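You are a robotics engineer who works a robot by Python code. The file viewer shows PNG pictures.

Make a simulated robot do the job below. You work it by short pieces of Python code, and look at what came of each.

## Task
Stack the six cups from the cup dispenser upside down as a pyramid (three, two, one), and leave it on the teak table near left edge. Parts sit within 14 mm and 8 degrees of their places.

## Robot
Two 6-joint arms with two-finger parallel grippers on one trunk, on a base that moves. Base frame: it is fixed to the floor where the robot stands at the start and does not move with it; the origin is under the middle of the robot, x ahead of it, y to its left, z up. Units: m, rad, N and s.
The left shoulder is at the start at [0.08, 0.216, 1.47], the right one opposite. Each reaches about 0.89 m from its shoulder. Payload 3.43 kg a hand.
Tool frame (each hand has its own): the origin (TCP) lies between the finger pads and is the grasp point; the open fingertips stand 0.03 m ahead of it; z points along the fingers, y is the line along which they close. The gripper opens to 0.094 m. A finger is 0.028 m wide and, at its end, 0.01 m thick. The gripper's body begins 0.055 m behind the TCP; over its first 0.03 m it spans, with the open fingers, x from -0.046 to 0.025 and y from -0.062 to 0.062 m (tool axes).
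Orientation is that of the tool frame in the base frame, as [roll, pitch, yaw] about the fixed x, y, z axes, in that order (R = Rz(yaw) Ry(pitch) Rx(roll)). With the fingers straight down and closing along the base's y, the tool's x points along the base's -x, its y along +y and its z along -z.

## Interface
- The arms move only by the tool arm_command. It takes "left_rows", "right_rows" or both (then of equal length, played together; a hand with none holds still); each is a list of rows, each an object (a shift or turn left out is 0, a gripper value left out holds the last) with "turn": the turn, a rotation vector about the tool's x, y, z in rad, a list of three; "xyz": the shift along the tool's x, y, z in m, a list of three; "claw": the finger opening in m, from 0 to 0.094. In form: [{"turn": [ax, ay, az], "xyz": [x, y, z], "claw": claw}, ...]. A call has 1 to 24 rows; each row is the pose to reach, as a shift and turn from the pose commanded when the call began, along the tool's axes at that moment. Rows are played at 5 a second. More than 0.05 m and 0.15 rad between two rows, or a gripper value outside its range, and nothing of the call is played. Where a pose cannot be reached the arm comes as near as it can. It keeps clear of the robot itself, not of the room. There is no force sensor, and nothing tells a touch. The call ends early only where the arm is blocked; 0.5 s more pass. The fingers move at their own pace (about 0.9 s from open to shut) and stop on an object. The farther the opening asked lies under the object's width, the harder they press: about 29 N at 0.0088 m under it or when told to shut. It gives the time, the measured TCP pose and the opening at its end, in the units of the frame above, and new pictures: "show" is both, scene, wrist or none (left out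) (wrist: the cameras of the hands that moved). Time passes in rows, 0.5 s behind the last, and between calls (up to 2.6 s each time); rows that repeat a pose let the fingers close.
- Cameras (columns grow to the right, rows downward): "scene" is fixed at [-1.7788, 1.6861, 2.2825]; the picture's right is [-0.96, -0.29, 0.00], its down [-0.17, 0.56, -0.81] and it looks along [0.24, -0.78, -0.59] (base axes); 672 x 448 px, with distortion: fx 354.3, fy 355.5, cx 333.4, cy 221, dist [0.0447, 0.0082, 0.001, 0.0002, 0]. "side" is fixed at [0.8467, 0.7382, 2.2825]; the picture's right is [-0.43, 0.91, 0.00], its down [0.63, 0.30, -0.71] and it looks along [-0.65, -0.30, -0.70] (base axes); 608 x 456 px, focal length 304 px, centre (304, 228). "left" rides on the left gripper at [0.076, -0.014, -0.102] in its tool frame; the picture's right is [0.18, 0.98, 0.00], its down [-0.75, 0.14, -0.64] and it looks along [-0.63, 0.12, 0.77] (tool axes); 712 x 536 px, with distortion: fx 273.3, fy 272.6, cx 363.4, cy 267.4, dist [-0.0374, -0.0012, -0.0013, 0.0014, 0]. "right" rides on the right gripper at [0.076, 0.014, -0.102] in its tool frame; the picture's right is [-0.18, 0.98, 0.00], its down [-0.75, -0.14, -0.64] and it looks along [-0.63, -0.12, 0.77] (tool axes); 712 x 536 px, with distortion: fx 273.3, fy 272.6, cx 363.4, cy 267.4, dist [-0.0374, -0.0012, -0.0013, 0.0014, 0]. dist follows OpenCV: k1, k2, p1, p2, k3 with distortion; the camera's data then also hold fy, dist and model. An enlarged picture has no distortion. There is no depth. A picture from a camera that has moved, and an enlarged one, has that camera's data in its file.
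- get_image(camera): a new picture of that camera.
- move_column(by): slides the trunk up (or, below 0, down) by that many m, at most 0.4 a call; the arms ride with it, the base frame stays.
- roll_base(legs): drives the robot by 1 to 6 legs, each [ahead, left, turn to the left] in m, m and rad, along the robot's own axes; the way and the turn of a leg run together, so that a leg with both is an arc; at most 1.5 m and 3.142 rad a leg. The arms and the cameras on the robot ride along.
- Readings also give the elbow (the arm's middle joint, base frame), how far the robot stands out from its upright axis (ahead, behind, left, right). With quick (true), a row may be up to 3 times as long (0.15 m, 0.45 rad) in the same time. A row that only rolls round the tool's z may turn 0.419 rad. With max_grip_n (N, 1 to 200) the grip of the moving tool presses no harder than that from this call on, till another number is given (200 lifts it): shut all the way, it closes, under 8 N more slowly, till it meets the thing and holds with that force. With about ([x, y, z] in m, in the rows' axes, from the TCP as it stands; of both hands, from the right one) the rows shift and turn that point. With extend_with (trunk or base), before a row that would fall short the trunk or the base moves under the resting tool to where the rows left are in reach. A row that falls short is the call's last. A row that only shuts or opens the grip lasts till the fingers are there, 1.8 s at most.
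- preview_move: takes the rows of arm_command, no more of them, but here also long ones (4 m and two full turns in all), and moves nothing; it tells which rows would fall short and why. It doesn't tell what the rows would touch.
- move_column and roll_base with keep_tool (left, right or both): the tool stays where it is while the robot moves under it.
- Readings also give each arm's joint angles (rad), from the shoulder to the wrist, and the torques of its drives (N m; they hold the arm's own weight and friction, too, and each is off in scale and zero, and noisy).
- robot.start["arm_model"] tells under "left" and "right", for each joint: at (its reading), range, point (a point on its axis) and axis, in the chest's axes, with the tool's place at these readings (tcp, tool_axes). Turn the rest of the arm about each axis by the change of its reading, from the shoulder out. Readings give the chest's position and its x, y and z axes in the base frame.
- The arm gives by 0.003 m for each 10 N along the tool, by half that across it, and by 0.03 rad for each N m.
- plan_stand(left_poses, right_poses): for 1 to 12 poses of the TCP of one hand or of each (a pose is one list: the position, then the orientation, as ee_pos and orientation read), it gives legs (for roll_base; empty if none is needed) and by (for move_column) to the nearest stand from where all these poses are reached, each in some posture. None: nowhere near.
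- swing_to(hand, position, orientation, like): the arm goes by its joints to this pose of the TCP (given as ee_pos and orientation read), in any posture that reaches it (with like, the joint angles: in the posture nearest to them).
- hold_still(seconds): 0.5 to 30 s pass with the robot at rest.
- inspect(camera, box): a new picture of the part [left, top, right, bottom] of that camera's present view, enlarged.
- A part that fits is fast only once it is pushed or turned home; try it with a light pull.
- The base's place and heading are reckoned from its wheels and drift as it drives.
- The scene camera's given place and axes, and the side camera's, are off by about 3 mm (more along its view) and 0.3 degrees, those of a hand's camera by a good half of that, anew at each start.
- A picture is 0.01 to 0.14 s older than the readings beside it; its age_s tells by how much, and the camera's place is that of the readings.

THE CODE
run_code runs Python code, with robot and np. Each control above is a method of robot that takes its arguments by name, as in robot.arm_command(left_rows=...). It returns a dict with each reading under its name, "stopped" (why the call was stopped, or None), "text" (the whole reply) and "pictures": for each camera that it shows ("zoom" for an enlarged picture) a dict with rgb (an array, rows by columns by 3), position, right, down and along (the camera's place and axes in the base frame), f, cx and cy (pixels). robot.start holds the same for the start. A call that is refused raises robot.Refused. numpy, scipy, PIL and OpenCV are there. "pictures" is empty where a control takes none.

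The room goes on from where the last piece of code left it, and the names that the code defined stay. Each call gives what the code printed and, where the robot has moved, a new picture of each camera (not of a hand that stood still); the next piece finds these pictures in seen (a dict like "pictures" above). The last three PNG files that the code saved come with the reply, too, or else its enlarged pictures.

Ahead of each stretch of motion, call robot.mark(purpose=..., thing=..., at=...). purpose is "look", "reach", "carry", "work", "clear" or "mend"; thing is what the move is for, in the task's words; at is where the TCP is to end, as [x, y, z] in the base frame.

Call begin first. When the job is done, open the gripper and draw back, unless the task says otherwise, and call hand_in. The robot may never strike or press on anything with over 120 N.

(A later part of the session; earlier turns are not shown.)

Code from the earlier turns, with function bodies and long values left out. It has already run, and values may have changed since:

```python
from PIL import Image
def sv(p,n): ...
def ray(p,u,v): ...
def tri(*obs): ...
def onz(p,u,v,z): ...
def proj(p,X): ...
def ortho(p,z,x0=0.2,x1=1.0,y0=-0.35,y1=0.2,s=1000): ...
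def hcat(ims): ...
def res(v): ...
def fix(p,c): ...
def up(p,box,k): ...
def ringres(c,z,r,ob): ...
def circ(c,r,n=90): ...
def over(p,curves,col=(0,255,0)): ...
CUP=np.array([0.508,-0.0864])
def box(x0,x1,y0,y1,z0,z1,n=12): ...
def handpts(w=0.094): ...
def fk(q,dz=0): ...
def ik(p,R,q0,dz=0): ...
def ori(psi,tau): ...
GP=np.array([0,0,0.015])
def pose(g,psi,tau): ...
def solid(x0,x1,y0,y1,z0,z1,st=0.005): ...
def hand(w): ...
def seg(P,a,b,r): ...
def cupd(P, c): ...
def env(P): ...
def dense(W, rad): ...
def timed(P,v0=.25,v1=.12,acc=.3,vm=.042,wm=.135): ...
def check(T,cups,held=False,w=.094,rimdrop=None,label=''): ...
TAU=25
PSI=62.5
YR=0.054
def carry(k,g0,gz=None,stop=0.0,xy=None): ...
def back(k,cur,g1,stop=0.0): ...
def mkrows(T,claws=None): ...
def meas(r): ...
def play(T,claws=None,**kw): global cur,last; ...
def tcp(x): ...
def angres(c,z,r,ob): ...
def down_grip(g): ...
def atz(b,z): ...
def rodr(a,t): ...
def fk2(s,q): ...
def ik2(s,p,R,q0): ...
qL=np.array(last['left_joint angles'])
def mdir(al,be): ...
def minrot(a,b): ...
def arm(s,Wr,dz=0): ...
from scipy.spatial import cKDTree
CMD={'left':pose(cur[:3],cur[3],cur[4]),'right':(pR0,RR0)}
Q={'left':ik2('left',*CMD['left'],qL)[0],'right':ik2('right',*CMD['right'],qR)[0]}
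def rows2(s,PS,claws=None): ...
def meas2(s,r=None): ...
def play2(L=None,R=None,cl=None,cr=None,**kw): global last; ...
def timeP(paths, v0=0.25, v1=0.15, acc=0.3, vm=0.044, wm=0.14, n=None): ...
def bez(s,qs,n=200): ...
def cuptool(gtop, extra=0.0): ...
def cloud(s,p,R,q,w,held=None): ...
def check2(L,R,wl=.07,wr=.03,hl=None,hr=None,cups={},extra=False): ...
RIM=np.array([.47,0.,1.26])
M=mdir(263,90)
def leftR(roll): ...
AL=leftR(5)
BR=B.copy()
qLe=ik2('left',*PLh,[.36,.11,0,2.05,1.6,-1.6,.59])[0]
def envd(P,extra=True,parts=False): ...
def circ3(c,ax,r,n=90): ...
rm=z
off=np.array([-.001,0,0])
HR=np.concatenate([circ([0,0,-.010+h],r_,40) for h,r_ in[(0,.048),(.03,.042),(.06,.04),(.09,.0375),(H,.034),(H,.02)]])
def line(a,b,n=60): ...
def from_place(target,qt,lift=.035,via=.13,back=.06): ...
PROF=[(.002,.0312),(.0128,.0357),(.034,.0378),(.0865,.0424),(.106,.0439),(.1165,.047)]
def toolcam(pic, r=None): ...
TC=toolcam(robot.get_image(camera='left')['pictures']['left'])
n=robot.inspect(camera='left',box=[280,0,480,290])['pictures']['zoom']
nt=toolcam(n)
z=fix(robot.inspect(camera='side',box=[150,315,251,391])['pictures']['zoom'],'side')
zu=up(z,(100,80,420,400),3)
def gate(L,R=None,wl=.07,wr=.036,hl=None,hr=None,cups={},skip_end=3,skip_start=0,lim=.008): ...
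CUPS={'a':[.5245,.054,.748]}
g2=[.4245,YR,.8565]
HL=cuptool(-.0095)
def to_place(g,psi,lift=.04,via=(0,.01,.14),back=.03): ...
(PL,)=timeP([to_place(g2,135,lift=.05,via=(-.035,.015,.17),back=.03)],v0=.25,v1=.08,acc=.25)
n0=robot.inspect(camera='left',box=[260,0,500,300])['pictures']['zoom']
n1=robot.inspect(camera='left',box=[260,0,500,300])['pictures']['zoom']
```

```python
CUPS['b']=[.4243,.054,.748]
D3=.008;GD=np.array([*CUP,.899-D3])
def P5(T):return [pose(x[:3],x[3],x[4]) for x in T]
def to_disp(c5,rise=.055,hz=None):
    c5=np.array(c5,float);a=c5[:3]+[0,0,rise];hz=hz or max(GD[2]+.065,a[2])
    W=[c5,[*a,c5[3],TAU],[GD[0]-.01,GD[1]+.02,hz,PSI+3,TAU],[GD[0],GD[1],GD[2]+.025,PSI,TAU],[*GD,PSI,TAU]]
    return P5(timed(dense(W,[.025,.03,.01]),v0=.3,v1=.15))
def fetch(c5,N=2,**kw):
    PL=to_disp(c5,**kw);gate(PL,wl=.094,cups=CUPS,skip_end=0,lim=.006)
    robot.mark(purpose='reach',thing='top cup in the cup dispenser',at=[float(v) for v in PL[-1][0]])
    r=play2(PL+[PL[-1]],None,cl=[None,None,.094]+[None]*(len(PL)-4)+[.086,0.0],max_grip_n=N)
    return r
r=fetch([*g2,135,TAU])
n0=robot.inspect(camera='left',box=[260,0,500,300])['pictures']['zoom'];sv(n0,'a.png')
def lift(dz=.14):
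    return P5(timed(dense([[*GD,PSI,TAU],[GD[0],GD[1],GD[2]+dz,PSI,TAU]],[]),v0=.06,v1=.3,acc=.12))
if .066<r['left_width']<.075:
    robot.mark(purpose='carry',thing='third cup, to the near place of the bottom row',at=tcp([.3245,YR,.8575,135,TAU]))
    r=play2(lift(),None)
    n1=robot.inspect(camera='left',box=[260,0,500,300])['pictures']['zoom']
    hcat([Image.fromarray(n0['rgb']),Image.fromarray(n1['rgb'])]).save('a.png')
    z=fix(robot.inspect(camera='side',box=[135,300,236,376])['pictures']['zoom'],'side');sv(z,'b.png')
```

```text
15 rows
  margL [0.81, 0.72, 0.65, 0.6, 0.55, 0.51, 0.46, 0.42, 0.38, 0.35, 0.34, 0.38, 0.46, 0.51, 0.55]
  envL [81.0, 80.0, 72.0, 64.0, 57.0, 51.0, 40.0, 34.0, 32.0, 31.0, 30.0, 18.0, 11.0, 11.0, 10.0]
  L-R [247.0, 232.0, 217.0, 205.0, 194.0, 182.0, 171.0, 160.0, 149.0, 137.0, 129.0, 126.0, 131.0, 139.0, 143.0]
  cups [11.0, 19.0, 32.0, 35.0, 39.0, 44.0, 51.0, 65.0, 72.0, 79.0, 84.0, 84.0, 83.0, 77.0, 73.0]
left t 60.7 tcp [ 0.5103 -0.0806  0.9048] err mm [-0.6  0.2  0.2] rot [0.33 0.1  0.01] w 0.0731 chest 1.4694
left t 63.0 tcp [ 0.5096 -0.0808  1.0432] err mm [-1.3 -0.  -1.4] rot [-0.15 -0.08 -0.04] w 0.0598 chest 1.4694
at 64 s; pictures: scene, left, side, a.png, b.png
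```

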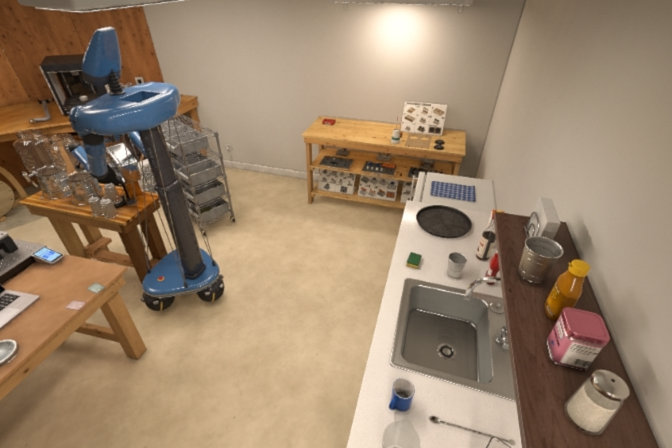

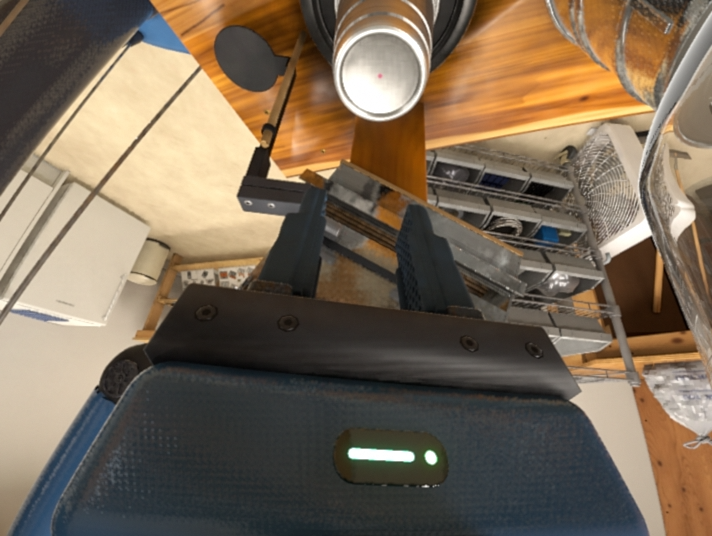

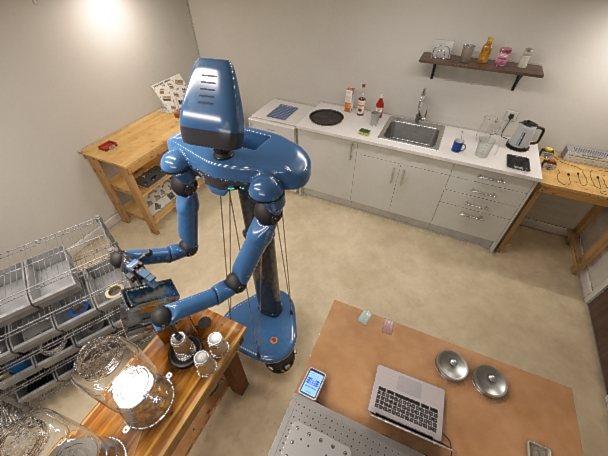

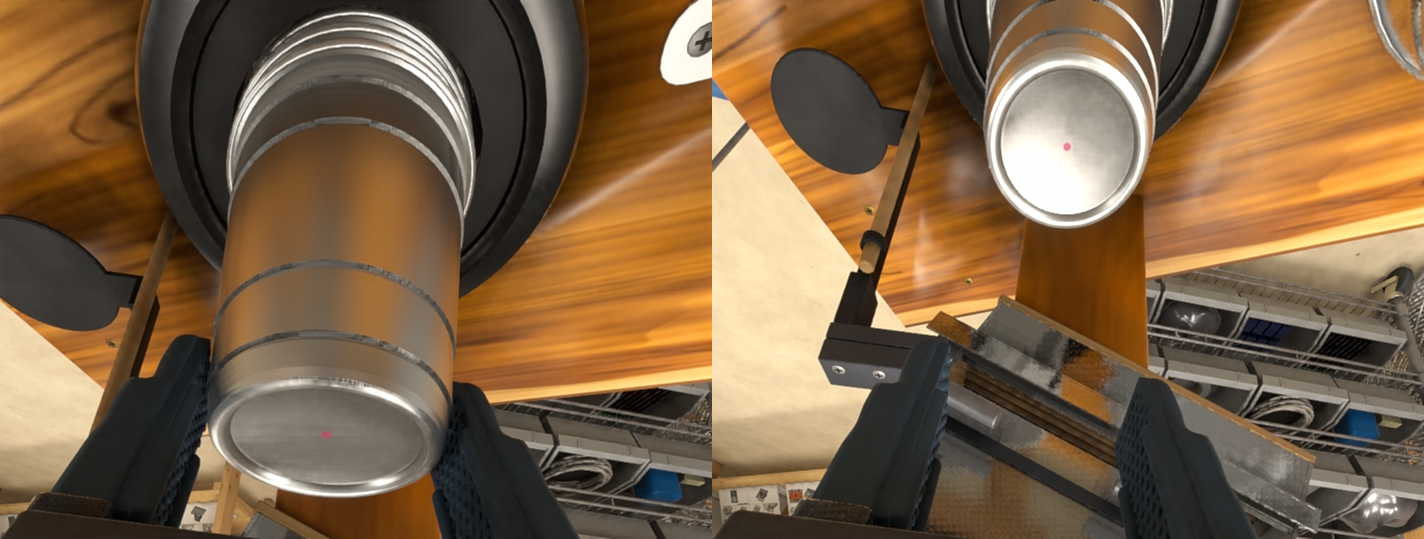

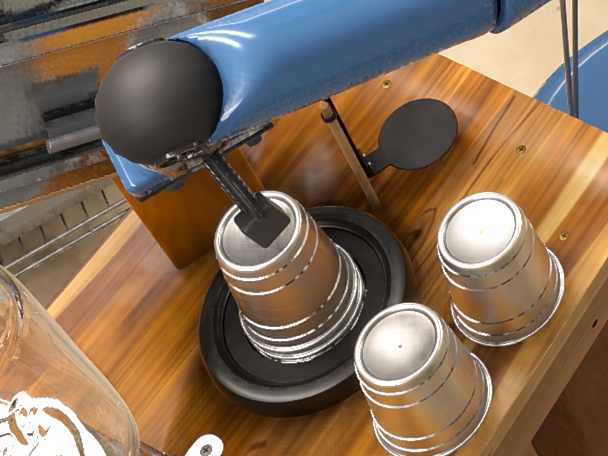

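```python
D3=.012;GD=np.array([*CUP,.899-D3])
robot.mark(purpose='mend',thing='top cup in the cup dispenser: grip again after the slip',at=tcp([*GD,PSI,TAU]))
PL=P5(timed(dense([[GD[0],GD[1],1.031,PSI,TAU],[*GD,PSI,TAU]],[]),v0=.1,v1=.12,acc=.15));print(len(PL),[round(p[2],3) for p,_ in PL])
r=play2(PL+[PL[-1]],None,cl=[.088]+[None]*(len(PL)-1)+[0.0],max_grip_n=6)
n0=robot.inspect(camera='left',box=[260,0,500,300])['pictures']['zoom'];sv(n0,'a.png')
if .066<r['left_width']<.075:
    robot.mark(purpose='carry',thing='third cup, to the near place of the bottom row',at=tcp([.3245,YR,.8535,135,TAU]))
    r=play2(P5([[GD[0],GD[1],GD[2]+dz,PSI,TAU] for dz in (.002,.006,.012,.02,.03)]),None)
    n1=robot.inspect(camera='left',box=[260,0,500,300])['pictures']['zoom']
    hcat([Image.fromarray(n0['rgb']),Image.fromarray(n1['rgb'])]).save('a.png')
    z=fix(robot.inspect(camera='scene',box=[60,145,172,220])['pictures']['zoom'],'scene');sv(up(z,(170,170,400,400),4),'b.png')
```

```text
10 [np.float64(1.038), np.float64(1.026), np.float64(1.009), np.float64(0.986), np.float64(0.964), np.float64(0.945), np.float64(0.929), np.float64(0.916), np.float64(0.907), np.float64(0.901)]
left t 68.9 tcp [ 0.5107 -0.0805  0.9006] err mm [-0.2  0.3  0. ] rot [-0.02 -0.08 -0.24] w 0.0728 chest 1.4694
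left t 70.3 tcp [ 0.5116 -0.0788  0.9296] err mm [ 0.7  2.  -1. ] rot [ 0.08 -0.14 -0.18] w 0.0728 chest 1.4694
at 70 s; pictures: scene, left, side, a.png, b.png
```

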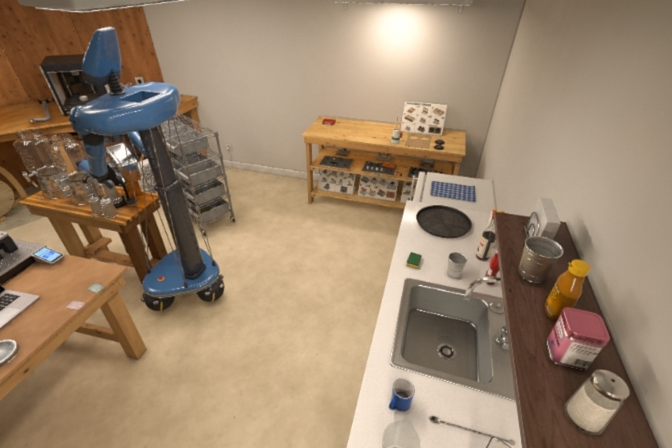

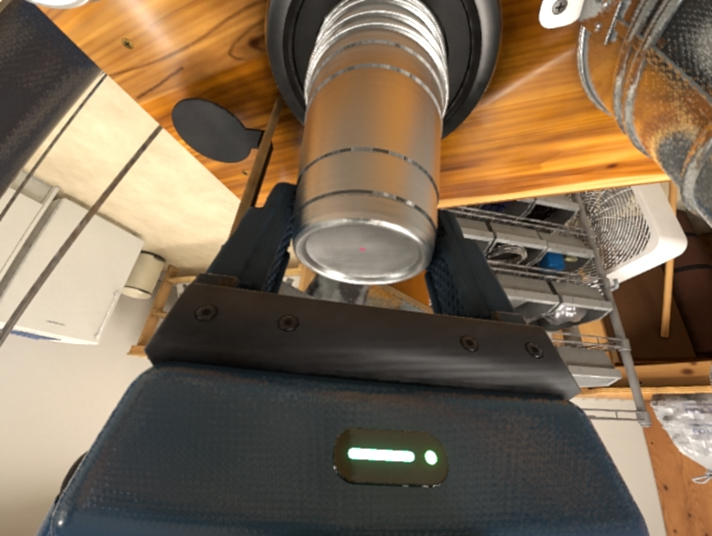

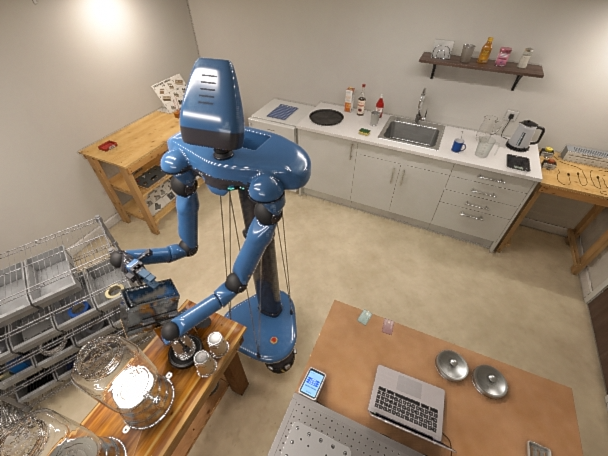

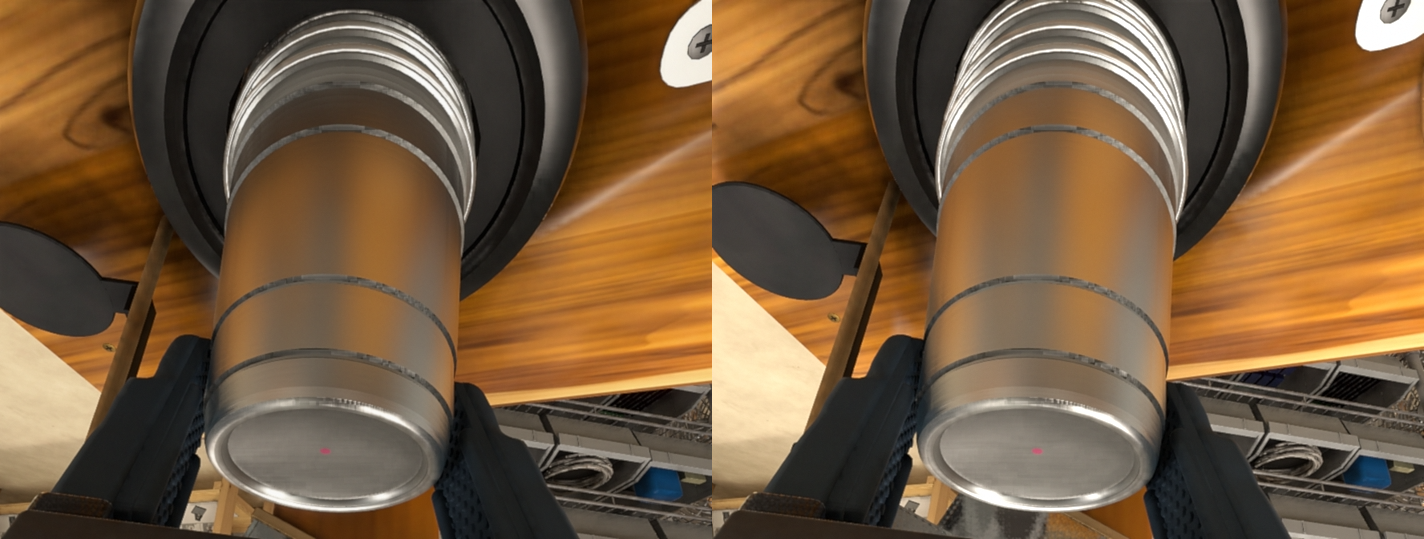

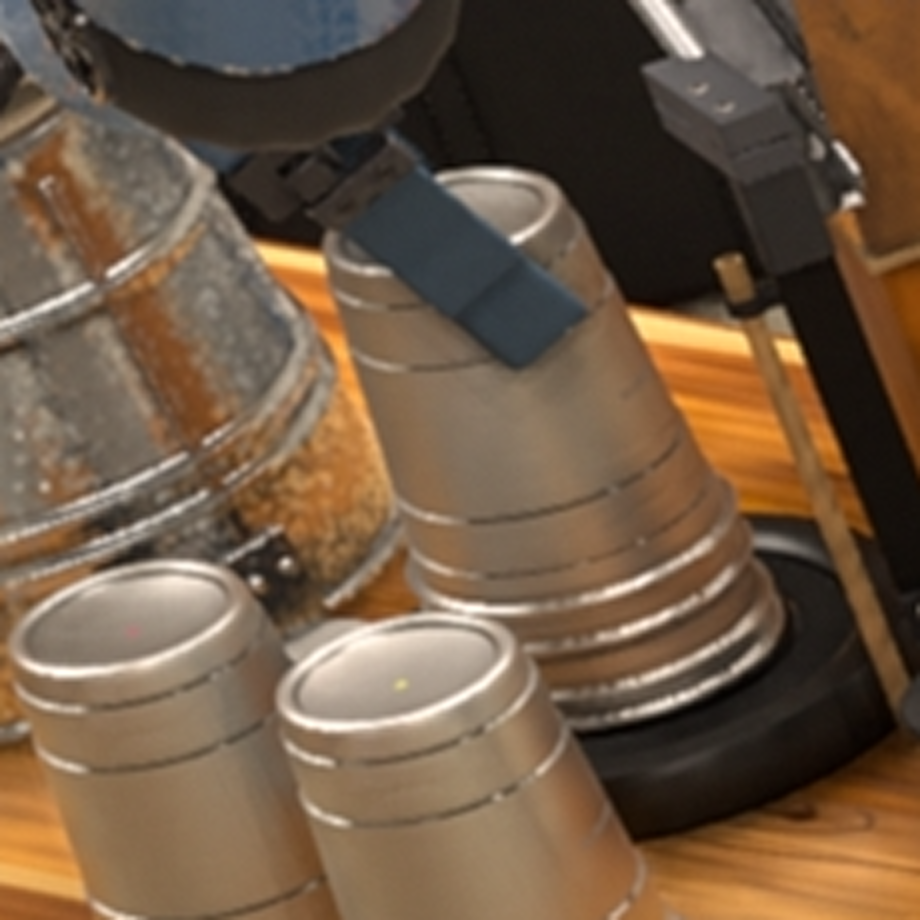

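```python
def disp_to_hand(dist,dz=.148):
    up_=pose([GD[0],GD[1],GD[2]+dz],PSI,TAU);tgt=(RIM-M*dist-AL@GP,AL)
    q0_=ik2('left',*up_,Q['left'])[0];q1=ik2('left',*pose([GD[0],GD[1]+.02,GD[2]+dz+.05],PSI+15,TAU),q0_)[0]
    q3=ik2('left',*tgt,qLe)[0];q2=(q1+q3)/2;q2[0]+=.12;q2[5]+=.1
    return line(CMD['left'],up_)+bez('left',[q0_,q1,q2,q3])[1:]
(PL,)=timeP([disp_to_hand(.115)],v0=.25,v1=.2);n=len(PL)
HL=cuptool(-.0135,.0105)
ds_=[.145]*(n-3)+[.135,.11,.085,.07];PR=[(RIM+M*d+off,BR) for d in ds_];PL=PL+[PL[-1]]
gate(PL,PR,hl=HL,cups=CUPS,skip_start=4,skip_end=0)
print(np.array([p for p,_ in PL]).round(3))
print(robot.preview_move(left_rows=rows2('left',PL),right_rows=rows2('right',PR))['text'])
```

```text
24 rows
  margL [0.4, 0.31, 0.2, 0.12, 0.12, 0.13, 0.15, 0.17, 0.19, 0.21, 0.24, 0.26, 0.28, 0.31, 0.33, 0.36, 0.38, 0.4, 0.42, 0.44, 0.45, 0.45, 0.46, 0.46]
  envL [4.0, 6.0, 12.0, 26.0, 32.0, 34.0, 38.0, 43.0, 48.0, 55.0, 66.0, 67.0, 69.0, 71.0, 74.0, 79.0, 84.0, 92.0, 101.0, 110.0, 118.0, 125.0, 130.0, 130.0]
  L-R [120.0, 107.0, 94.0, 79.0, 82.0, 92.0, 102.0, 113.0, 125.0, 130.0, 130.0, 129.0, 129.0, 133.0, 117.0, 100.0, 85.0, 80.0, 87.0, 97.0, 94.0, 75.0, 56.0, 42.0]
  cups [54.0, 57.0, 63.0, 81.0, 86.0, 91.0, 96.0, 101.0, 109.0, 117.0, 128.0, 140.0, 154.0, 170.0, 188.0, 209.0, 231.0, 256.0, 282.0, 305.0, 324.0, 335.0, 336.0, 336.0]
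[[ 0.511 -0.081  0.948]
 [ 0.511 -0.081  0.979]
 [ 0.511 -0.081  1.02 ]
 [ 0.512 -0.077  1.056]
 [ 0.517 -0.065  1.07 ]
 [ 0.522 -0.053  1.081]
 [ 0.527 -0.041  1.09 ]
 [ 0.53  -0.028  1.099]
 [ 0.533 -0.016  1.108]
 [ 0.536 -0.003  1.117]
 [ 0.537  0.009  1.127]
 [ 0.537  0.022  1.137]
 [ 0.536  0.035  1.148]
 [ 0.534  0.047  1.16 ]
 [ 0.531  0.059  1.172]
 [ 0.526  0.072  1.185]
 [ 0.52   0.084  1.198]
 [ 0.513  0.095  1.212]
 [ 0.505  0.106  1.226]
 [ 0.496  0.115  1.238]
 [ 0.489  0.121  1.248]
 [ 0.483  0.126  1.255]
 [ 0.479  0.128  1.259]
 [ 0.479  0.128  1.259]]
every row is in reach
at 70 s; pictures: scene, side
```

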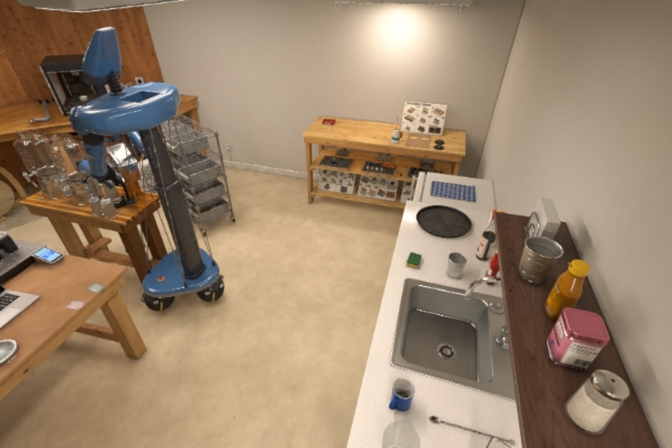

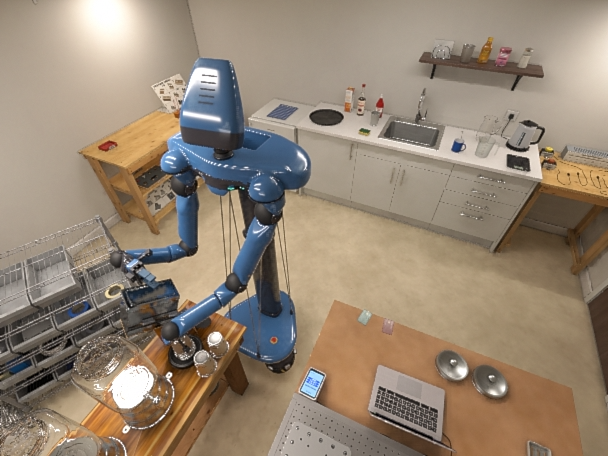

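```python
z=robot.inspect(camera='left',box=[315,0,440,94])['pictures']['zoom'];sv(z,'a.png');zz=z
z=fix(robot.inspect(camera='scene',box=[60,145,172,220])['pictures']['zoom'],'scene');zq=up(z,(240,260,390,370),6)
over(zq,[circ([*CUP,h],.0467,120)[60-35:60+25] for h in (.773,.7835,.802,.8125)]).save('b.png')
z=fix(robot.inspect(camera='side',box=[135,300,236,376])['pictures']['zoom'],'side');zq2=up(z,(210,220,400,390),5)
over(zq2,[circ([*CUP,h],.0467,120)[:50] for h in (.773,.7835,.802,.8125)]).save('c.png')
```

```text
at 70 s; pictures: a.png, b.png, c.png
```

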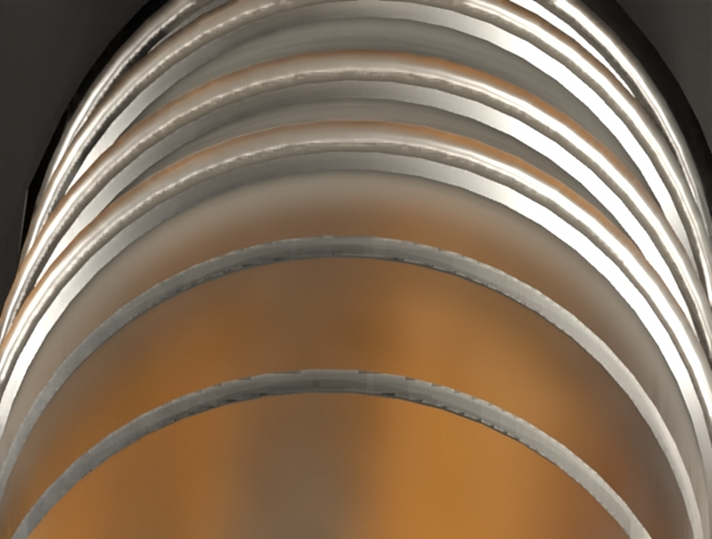

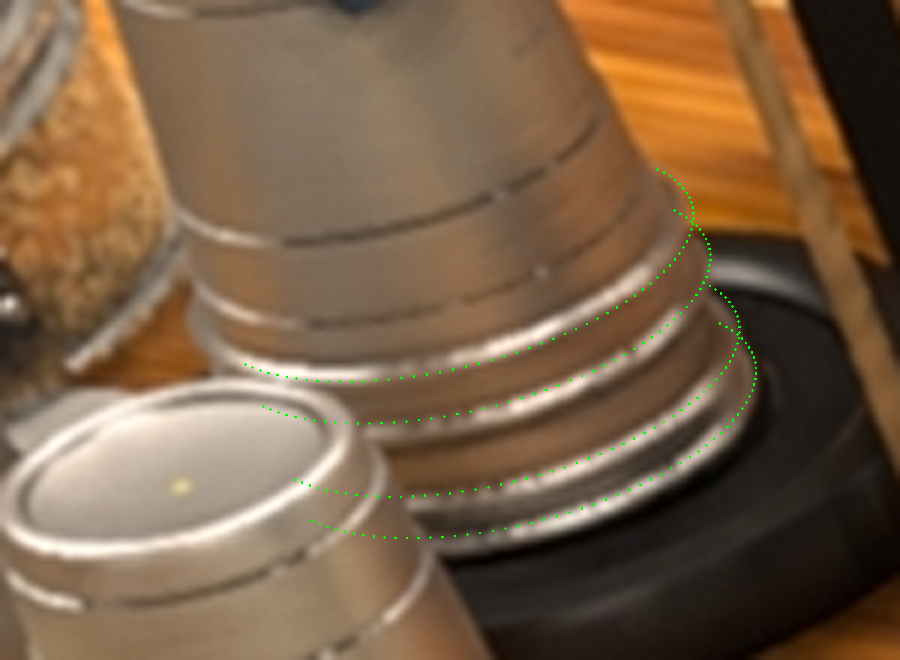

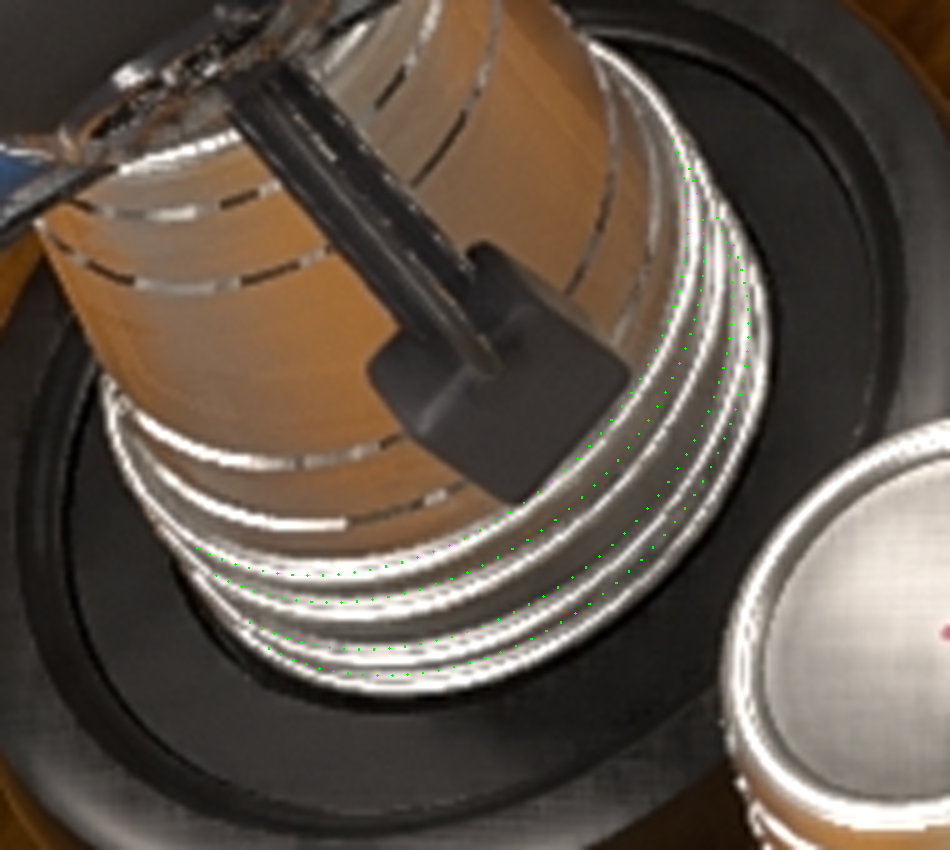

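```python
r=play2(P5([[GD[0],GD[1],GD[2]+dz,PSI,TAU] for dz in (.034,.042,.052,.06)]),None)
z=robot.inspect(camera='left',box=[315,0,440,94])['pictures']['zoom'];hcat([Image.fromarray(zz['rgb']),Image.fromarray(z['rgb'])]).save('a.png');zz2=z
z=fix(robot.inspect(camera='scene',box=[60,145,172,220])['pictures']['zoom'],'scene');zq=up(z,(230,230,390,370),6)
over(zq,[circ([*CUP,h],.0467,120)[60-35:60+25] for h in (.773,.7835,.829,.8435)]).save('b.png')
```

```text
left t 71.5 tcp [ 0.5109 -0.0801  0.9615] err mm [-0.   0.7  0.9] rot [ 0.03 -0.23 -0.13] w 0.0724 chest 1.4694
at 72 s; pictures: scene, left, side, a.png, b.png
```

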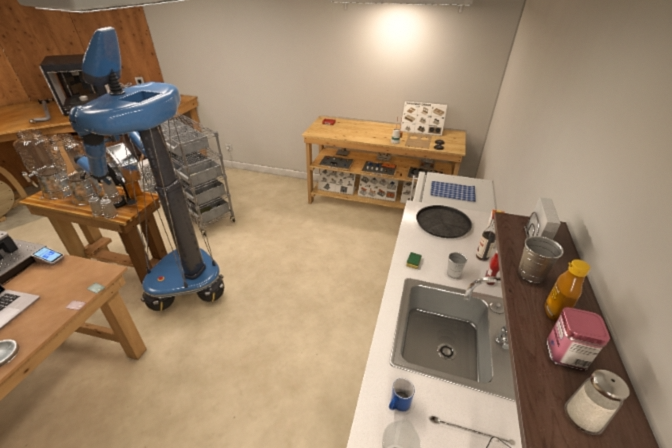

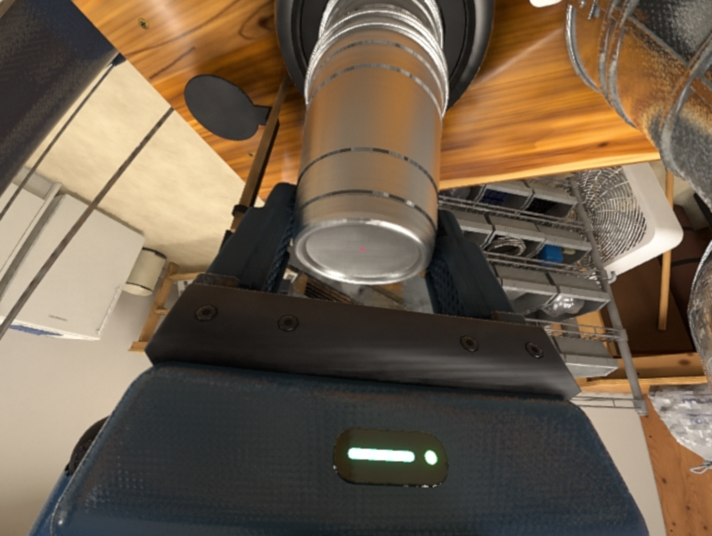

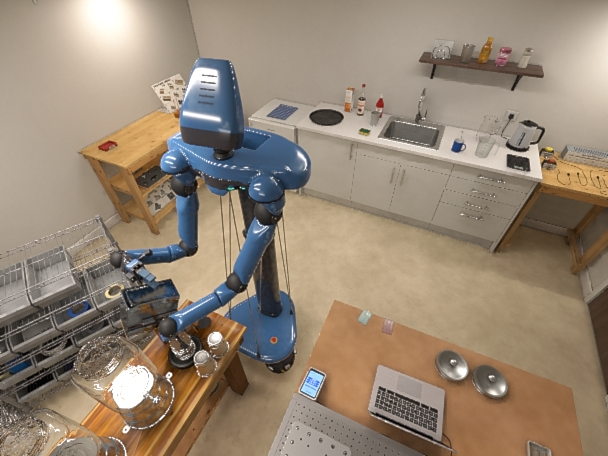

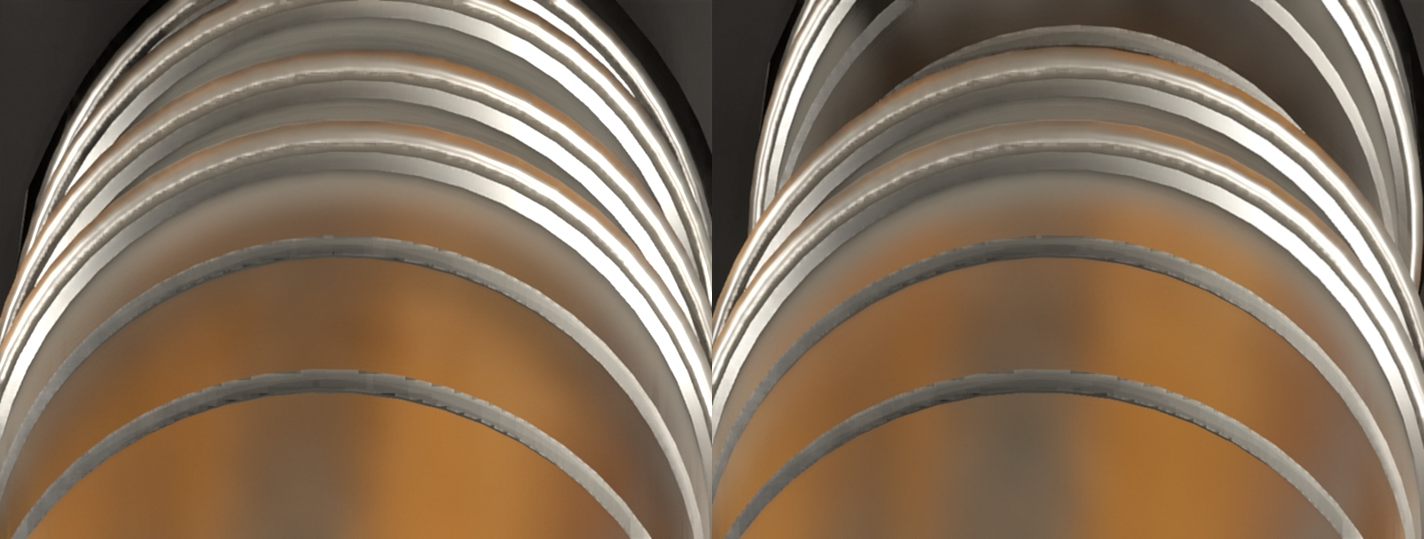

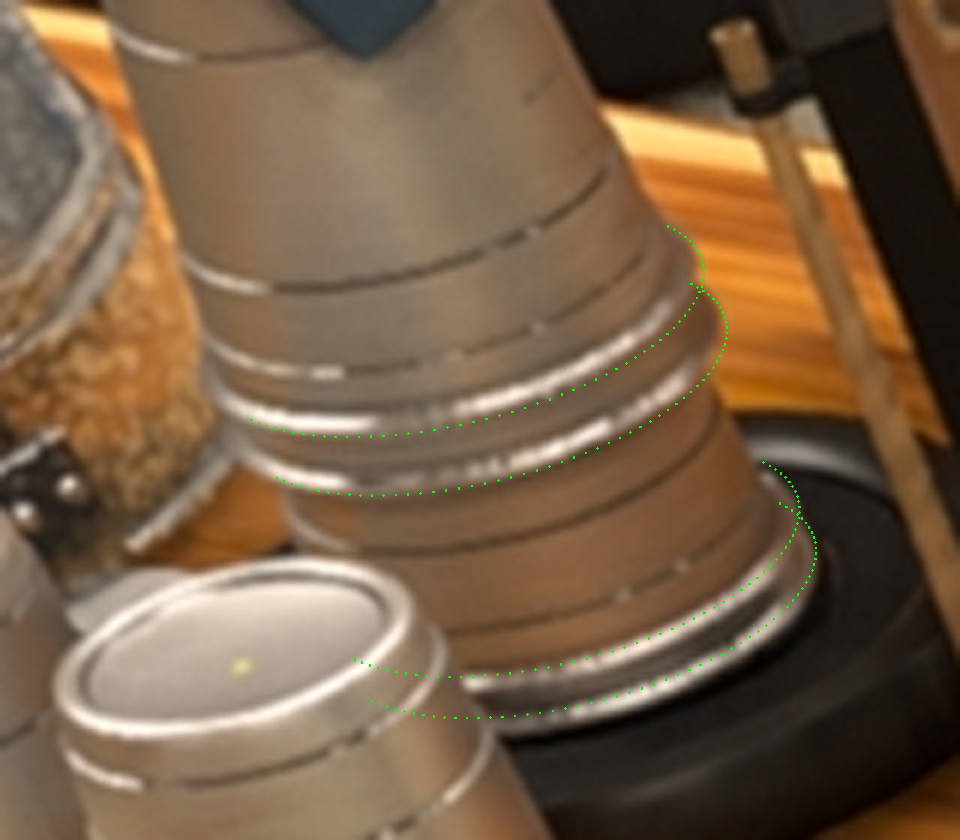

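```python
z=robot.inspect(camera='left',box=[315,0,440,94])['pictures']['zoom']
def shift(a,b,y0,y1,x0=300,x1=420):
    pa=a['rgb'][:,x0:x1].mean((1,2));pb=b['rgb'][:,x0:x1].mean((1,2));ys=np.arange(y0,y1)
    ss=np.arange(-15,15.01,.1);return ss[np.argmax([np.corrcoef(pa[ys],np.interp(ys+s_,np.arange(len(pb)),pb))[0,1] for s_ in ss])]
sh=shift(zz2,z,55,100);print('inner rim shift px (4.7 px/mm)',sh, 'earlier',shift(zz,zz2,60,100))
assert abs(sh)<2
(PL,)=timeP([disp_to_hand(.1195,dz=.153)],v0=.25,v1=.2);n=len(PL)
HL=cuptool(-.0135,.0155)
ds_=[.145]*(n-3)+[.135,.11,.085,.07];PR=[(RIM+M*d+off,BR) for d in ds_];PL=PL+[PL[-1]]
gate(PL,PR,hl=HL,cups=CUPS,skip_start=3,skip_end=0)
robot.mark(purpose='mend',thing='second nested pair of cups: bring it to the right hand to part them',at=[float(v) for v in PL[-1][0]])
r=play2(PL,PR,cl=[0.0]+[None]*(len(PL)-1),max_grip_n=11)
z=robot.inspect(camera='right',box=[260,85,470,255])['pictures']['zoom']
hcat([over(rm,[circ3(RIM,M,.0475),circ3(RIM-M*.116,M,.03)]),over(z,[circ3(RIM,M,.0475),circ3(RIM-M*.116,M,.03)])]).save('a.png')
```

```text
inner rim shift px (4.7 px/mm) -5.3290705182007514e-14 earlier -1.4000000000000483
24 rows
  margL [0.32, 0.24, 0.13, 0.1, 0.11, 0.12, 0.14, 0.16, 0.18, 0.21, 0.23, 0.26, 0.28, 0.3, 0.33, 0.35, 0.37, 0.39, 0.41, 0.43, 0.44, 0.44, 0.45, 0.45]
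  envL [6.0, 11.0, 18.0, 30.0, 31.0, 36.0, 39.0, 45.0, 50.0, 58.0, 67.0, 68.0, 70.0, 72.0, 76.0, 80.0, 86.0, 93.0, 102.0, 111.0, 119.0, 125.0, 130.0, 130.0]
  L-R [107.0, 98.0, 83.0, 76.0, 84.0, 94.0, 104.0, 117.0, 127.0, 129.0, 130.0, 129.0, 131.0, 131.0, 114.0, 97.0, 83.0, 79.0, 86.0, 96.0, 93.0, 75.0, 55.0, 41.0]
  cups [56.0, 59.0, 74.0, 83.0, 88.0, 92.0, 97.0, 103.0, 111.0, 119.0, 130.0, 142.0, 157.0, 173.0, 191.0, 212.0, 234.0, 259.0, 284.0, 306.0, 325.0, 335.0, 337.0, 337.0]
left t 76.8 tcp [0.4812 0.1342 1.2586] err mm [ 1.2  1.3 -0.8] rot [-0.26 -0.08  0.09] w 0.0723 chest 1.4694
right t 76.8 tcp [ 0.4601 -0.0681  1.2603] err mm [-0.4  1.4  0.3] rot [ 0.    0.12 -0.08] w 0.036 chest 1.4694
at 77 s; pictures: scene, right, left, side, a.png
```

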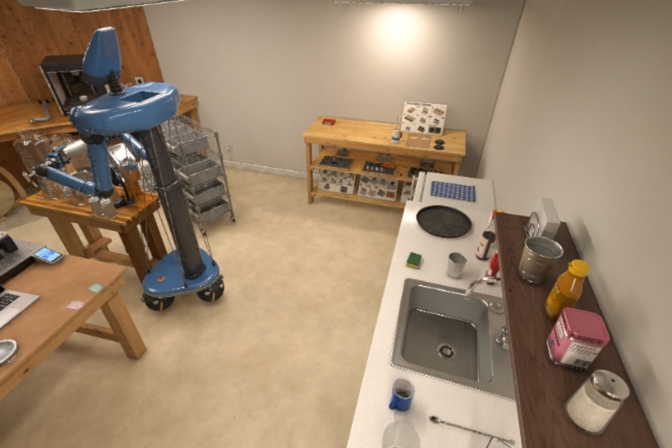

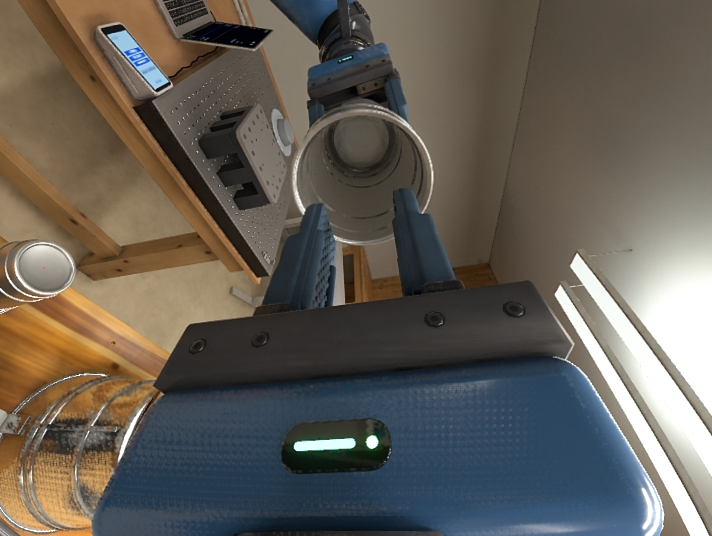

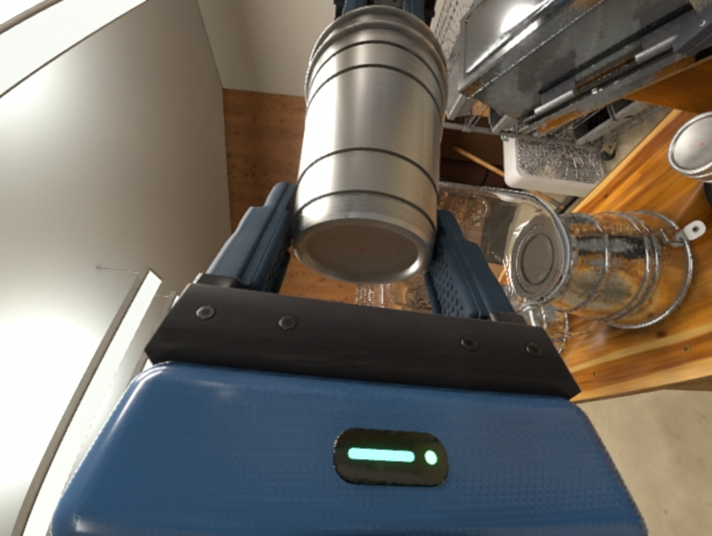

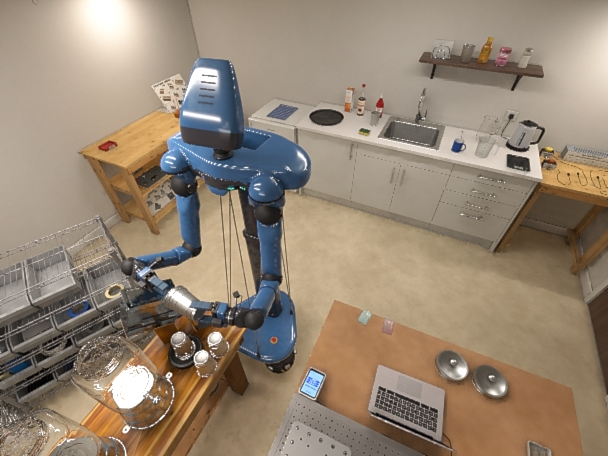

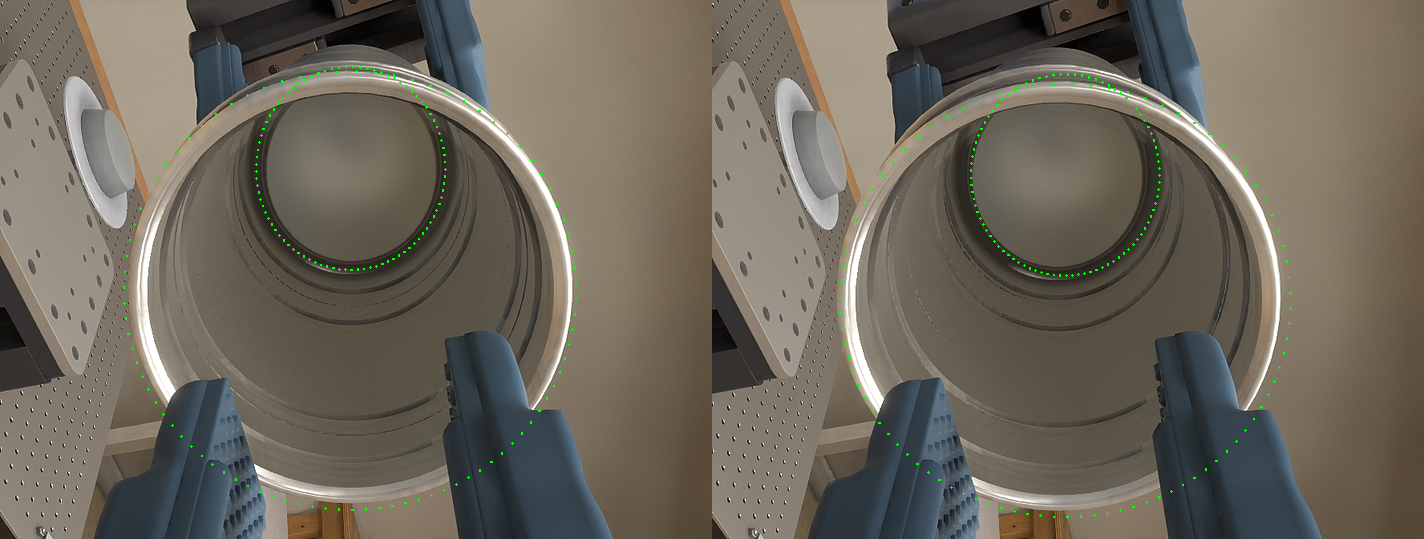

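```python
off=np.array([.0005,0,-.001])
PR=[(RIM+M*d+off,BR) for d in (.062,.044,.022,.004,-.006,-.010,-.010)]
robot.mark(purpose='mend',thing='inner cup of the nested pair: hold it from inside',at=[float(v) for v in PR[-1][0]])
r=play2(None,PR,cr=[None]*6+[0.058],max_grip_n=14)
assert .049<r['right_width']<.056
p0=CMD['left'][0].copy();fr_=[.025,.07,.15,.3,.5,.7,.87,1.]
PR=[(RIM+M*(-.01+.07*f)+off,BR) for f in fr_];PL=[(p0-M*.065*f,AL) for f in fr_]
robot.mark(purpose='mend',thing='nested pair of cups: pull them apart',at=[float(v) for v in PL[-1][0]])
r=play2(PL,PR)
z=fix(robot.inspect(camera='side',box=[110,250,240,348])['pictures']['zoom'],'side');sv(z,'b.png')
n=robot.inspect(camera='left',box=[280,0,480,290])['pictures']['zoom'];nt=toolcam(n)
over(up(nt,(150,0,560,539),2),[circ([0,0,.0145-h],r_,60) for h,r_ in PROF]).save('a.png')
```

```text
right t 83.2 tcp [0.4735 0.0103 1.2589] err mm [ 1.8  0.4 -0.1] rot [-0.01  0.   -0.08] w 0.0524 chest 1.4694
left t 85.3 tcp [0.4881 0.1979 1.2575] err mm [ 0.2  0.5 -1.9] rot [-0.08  0.1   0.11] w 0.0689 chest 1.4694
right t 85.3 tcp [ 0.4649 -0.0608  1.2599] err mm [ 1.7 -1.2  0.9] rot [-0.05  0.12 -0.08] w 0.0525 chest 1.4694
at 85 s; pictures: scene, right, left, side, b.png, a.png
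```

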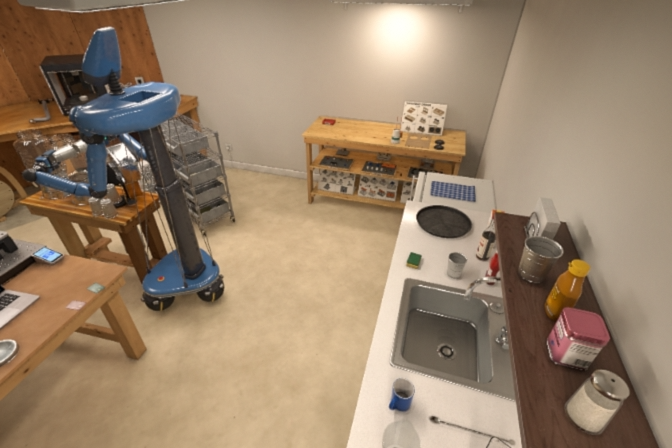

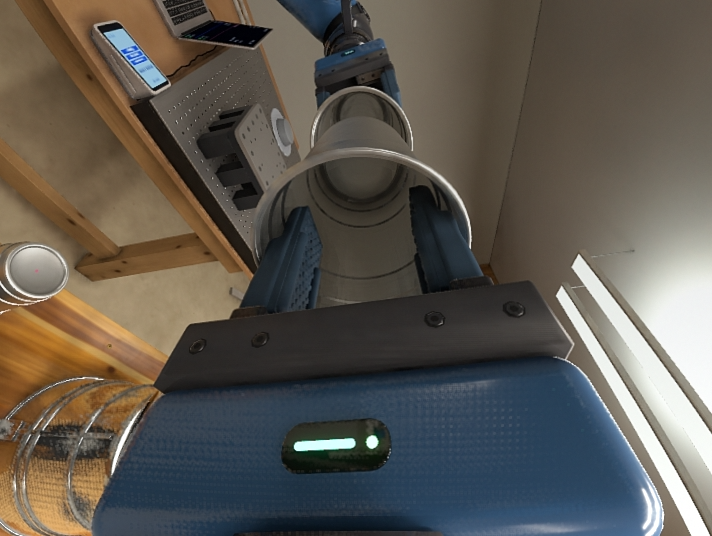

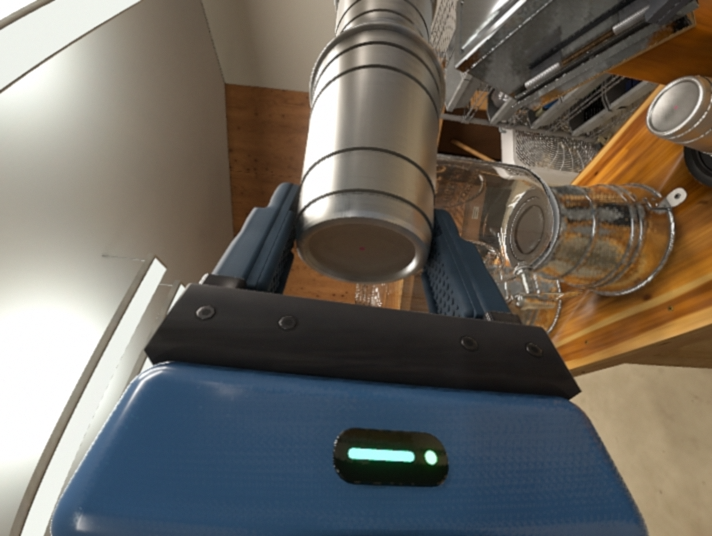

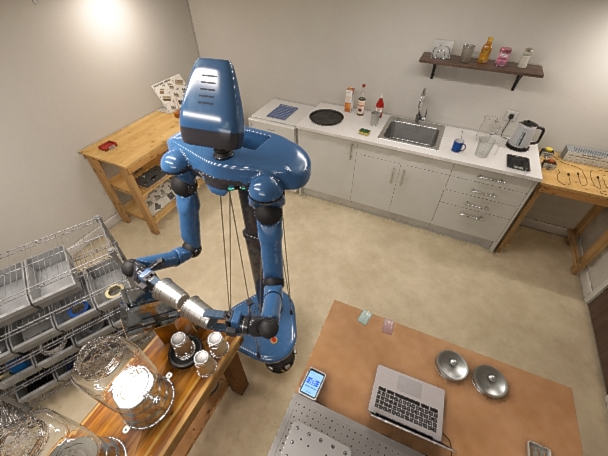

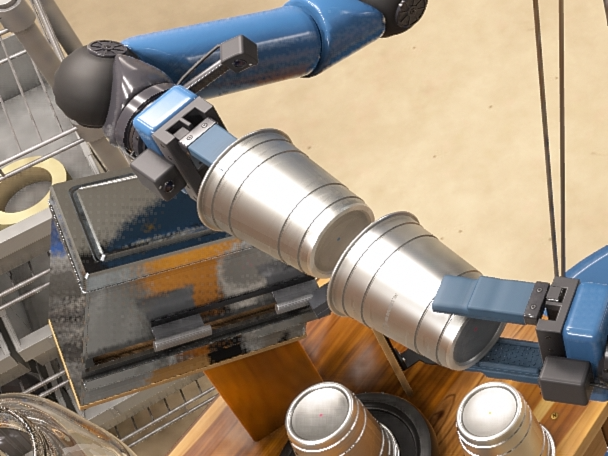

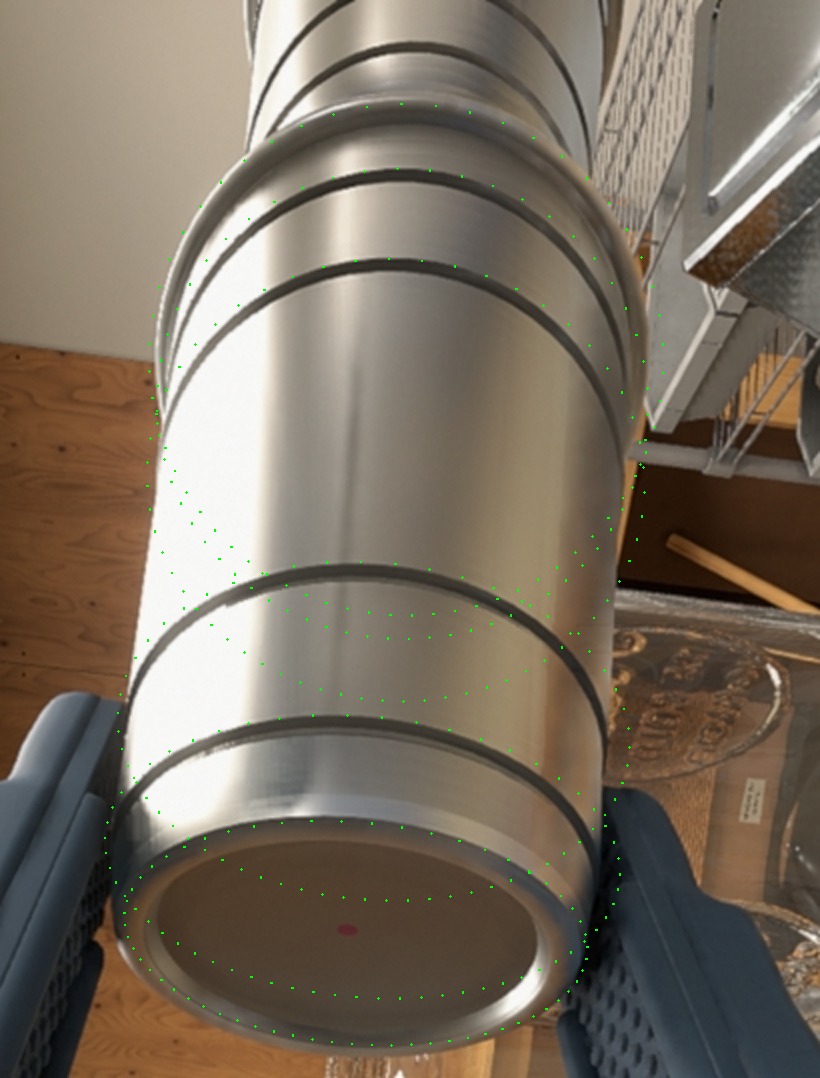

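```python
g3=[.3245,YR,.8527];HL=cuptool(-.0132)
(PL,)=timeP([to_place(g3,135,lift=.05,via=(-.03,.02,.17),back=.1)],v0=.25,v1=.08,acc=.25)
gate(PL,wr=.053,hl=HL,hr=HR,cups=CUPS)
robot.mark(purpose='carry',thing='third cup, to the near place of the bottom row',at=[float(v) for v in PL[-1][0]])
r=play2(PL,None,cl=[0.0]+[None]*(len(PL)-1),max_grip_n=5)
n0=robot.inspect(camera='left',box=[260,0,500,300])['pictures']['zoom']
robot.mark(purpose='clear',thing='third cup',at=[float(v) for v in PL[-1][0]])
r=play2([PL[-1]],None,cl=[0.09])
n1=robot.inspect(camera='left',box=[260,0,500,300])['pictures']['zoom']
hcat([Image.fromarray(n0['rgb']),Image.fromarray(n1['rgb'])]).save('a.png')
CUPS['c']=[.3243,.054,.748]
```

```text
18 rows
  margL [0.28, 0.26, 0.25, 0.25, 0.26, 0.28, 0.3, 0.33, 0.37, 0.35, 0.34, 0.35, 0.39, 0.47, 0.55, 0.62, 0.67, 0.69]
  envL [160.0, 154.0, 147.0, 147.0, 138.0, 99.0, 77.0, 44.0, 37.0, 49.0, 65.0, 82.0, 76.0, 63.0, 37.0, 17.0, 3.0, 0.0]
  L-R [39.0, 23.0, 7.0, 40.0, 52.0, 65.0, 73.0, 90.0, 100.0, 118.0, 132.0, 147.0, 167.0, 189.0, 205.0, 217.0, 225.0, 230.0]
  cups [334.0, 303.0, 263.0, 219.0, 178.0, 140.0, 108.0, 80.0, 56.0, 37.0, 22.0, 14.0, 13.0, 12.0, 10.0, 9.0, 6.0, 4.0]
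Traceback (most recent call last):
  File "code50", line 4, in <module>
    gate(PL,wr=.053,hl=HL,hr=HR,cups=CUPS)
    ~~~~^^^^^^^^^^^^^^^^^^^^^^^^^^^^^^^^^^
  File "code41", line 12, in gate
    assert o[:,0].min()>.02 and oo[:,1:].min()>lim,'path too tight'
           ^^^^^^^^^^^^^^^^^^^^^^^^^^^^^^^^^^^^^^^
AssertionError: path too tight
at 85 s; pictures: none, as the robot has not moved
```

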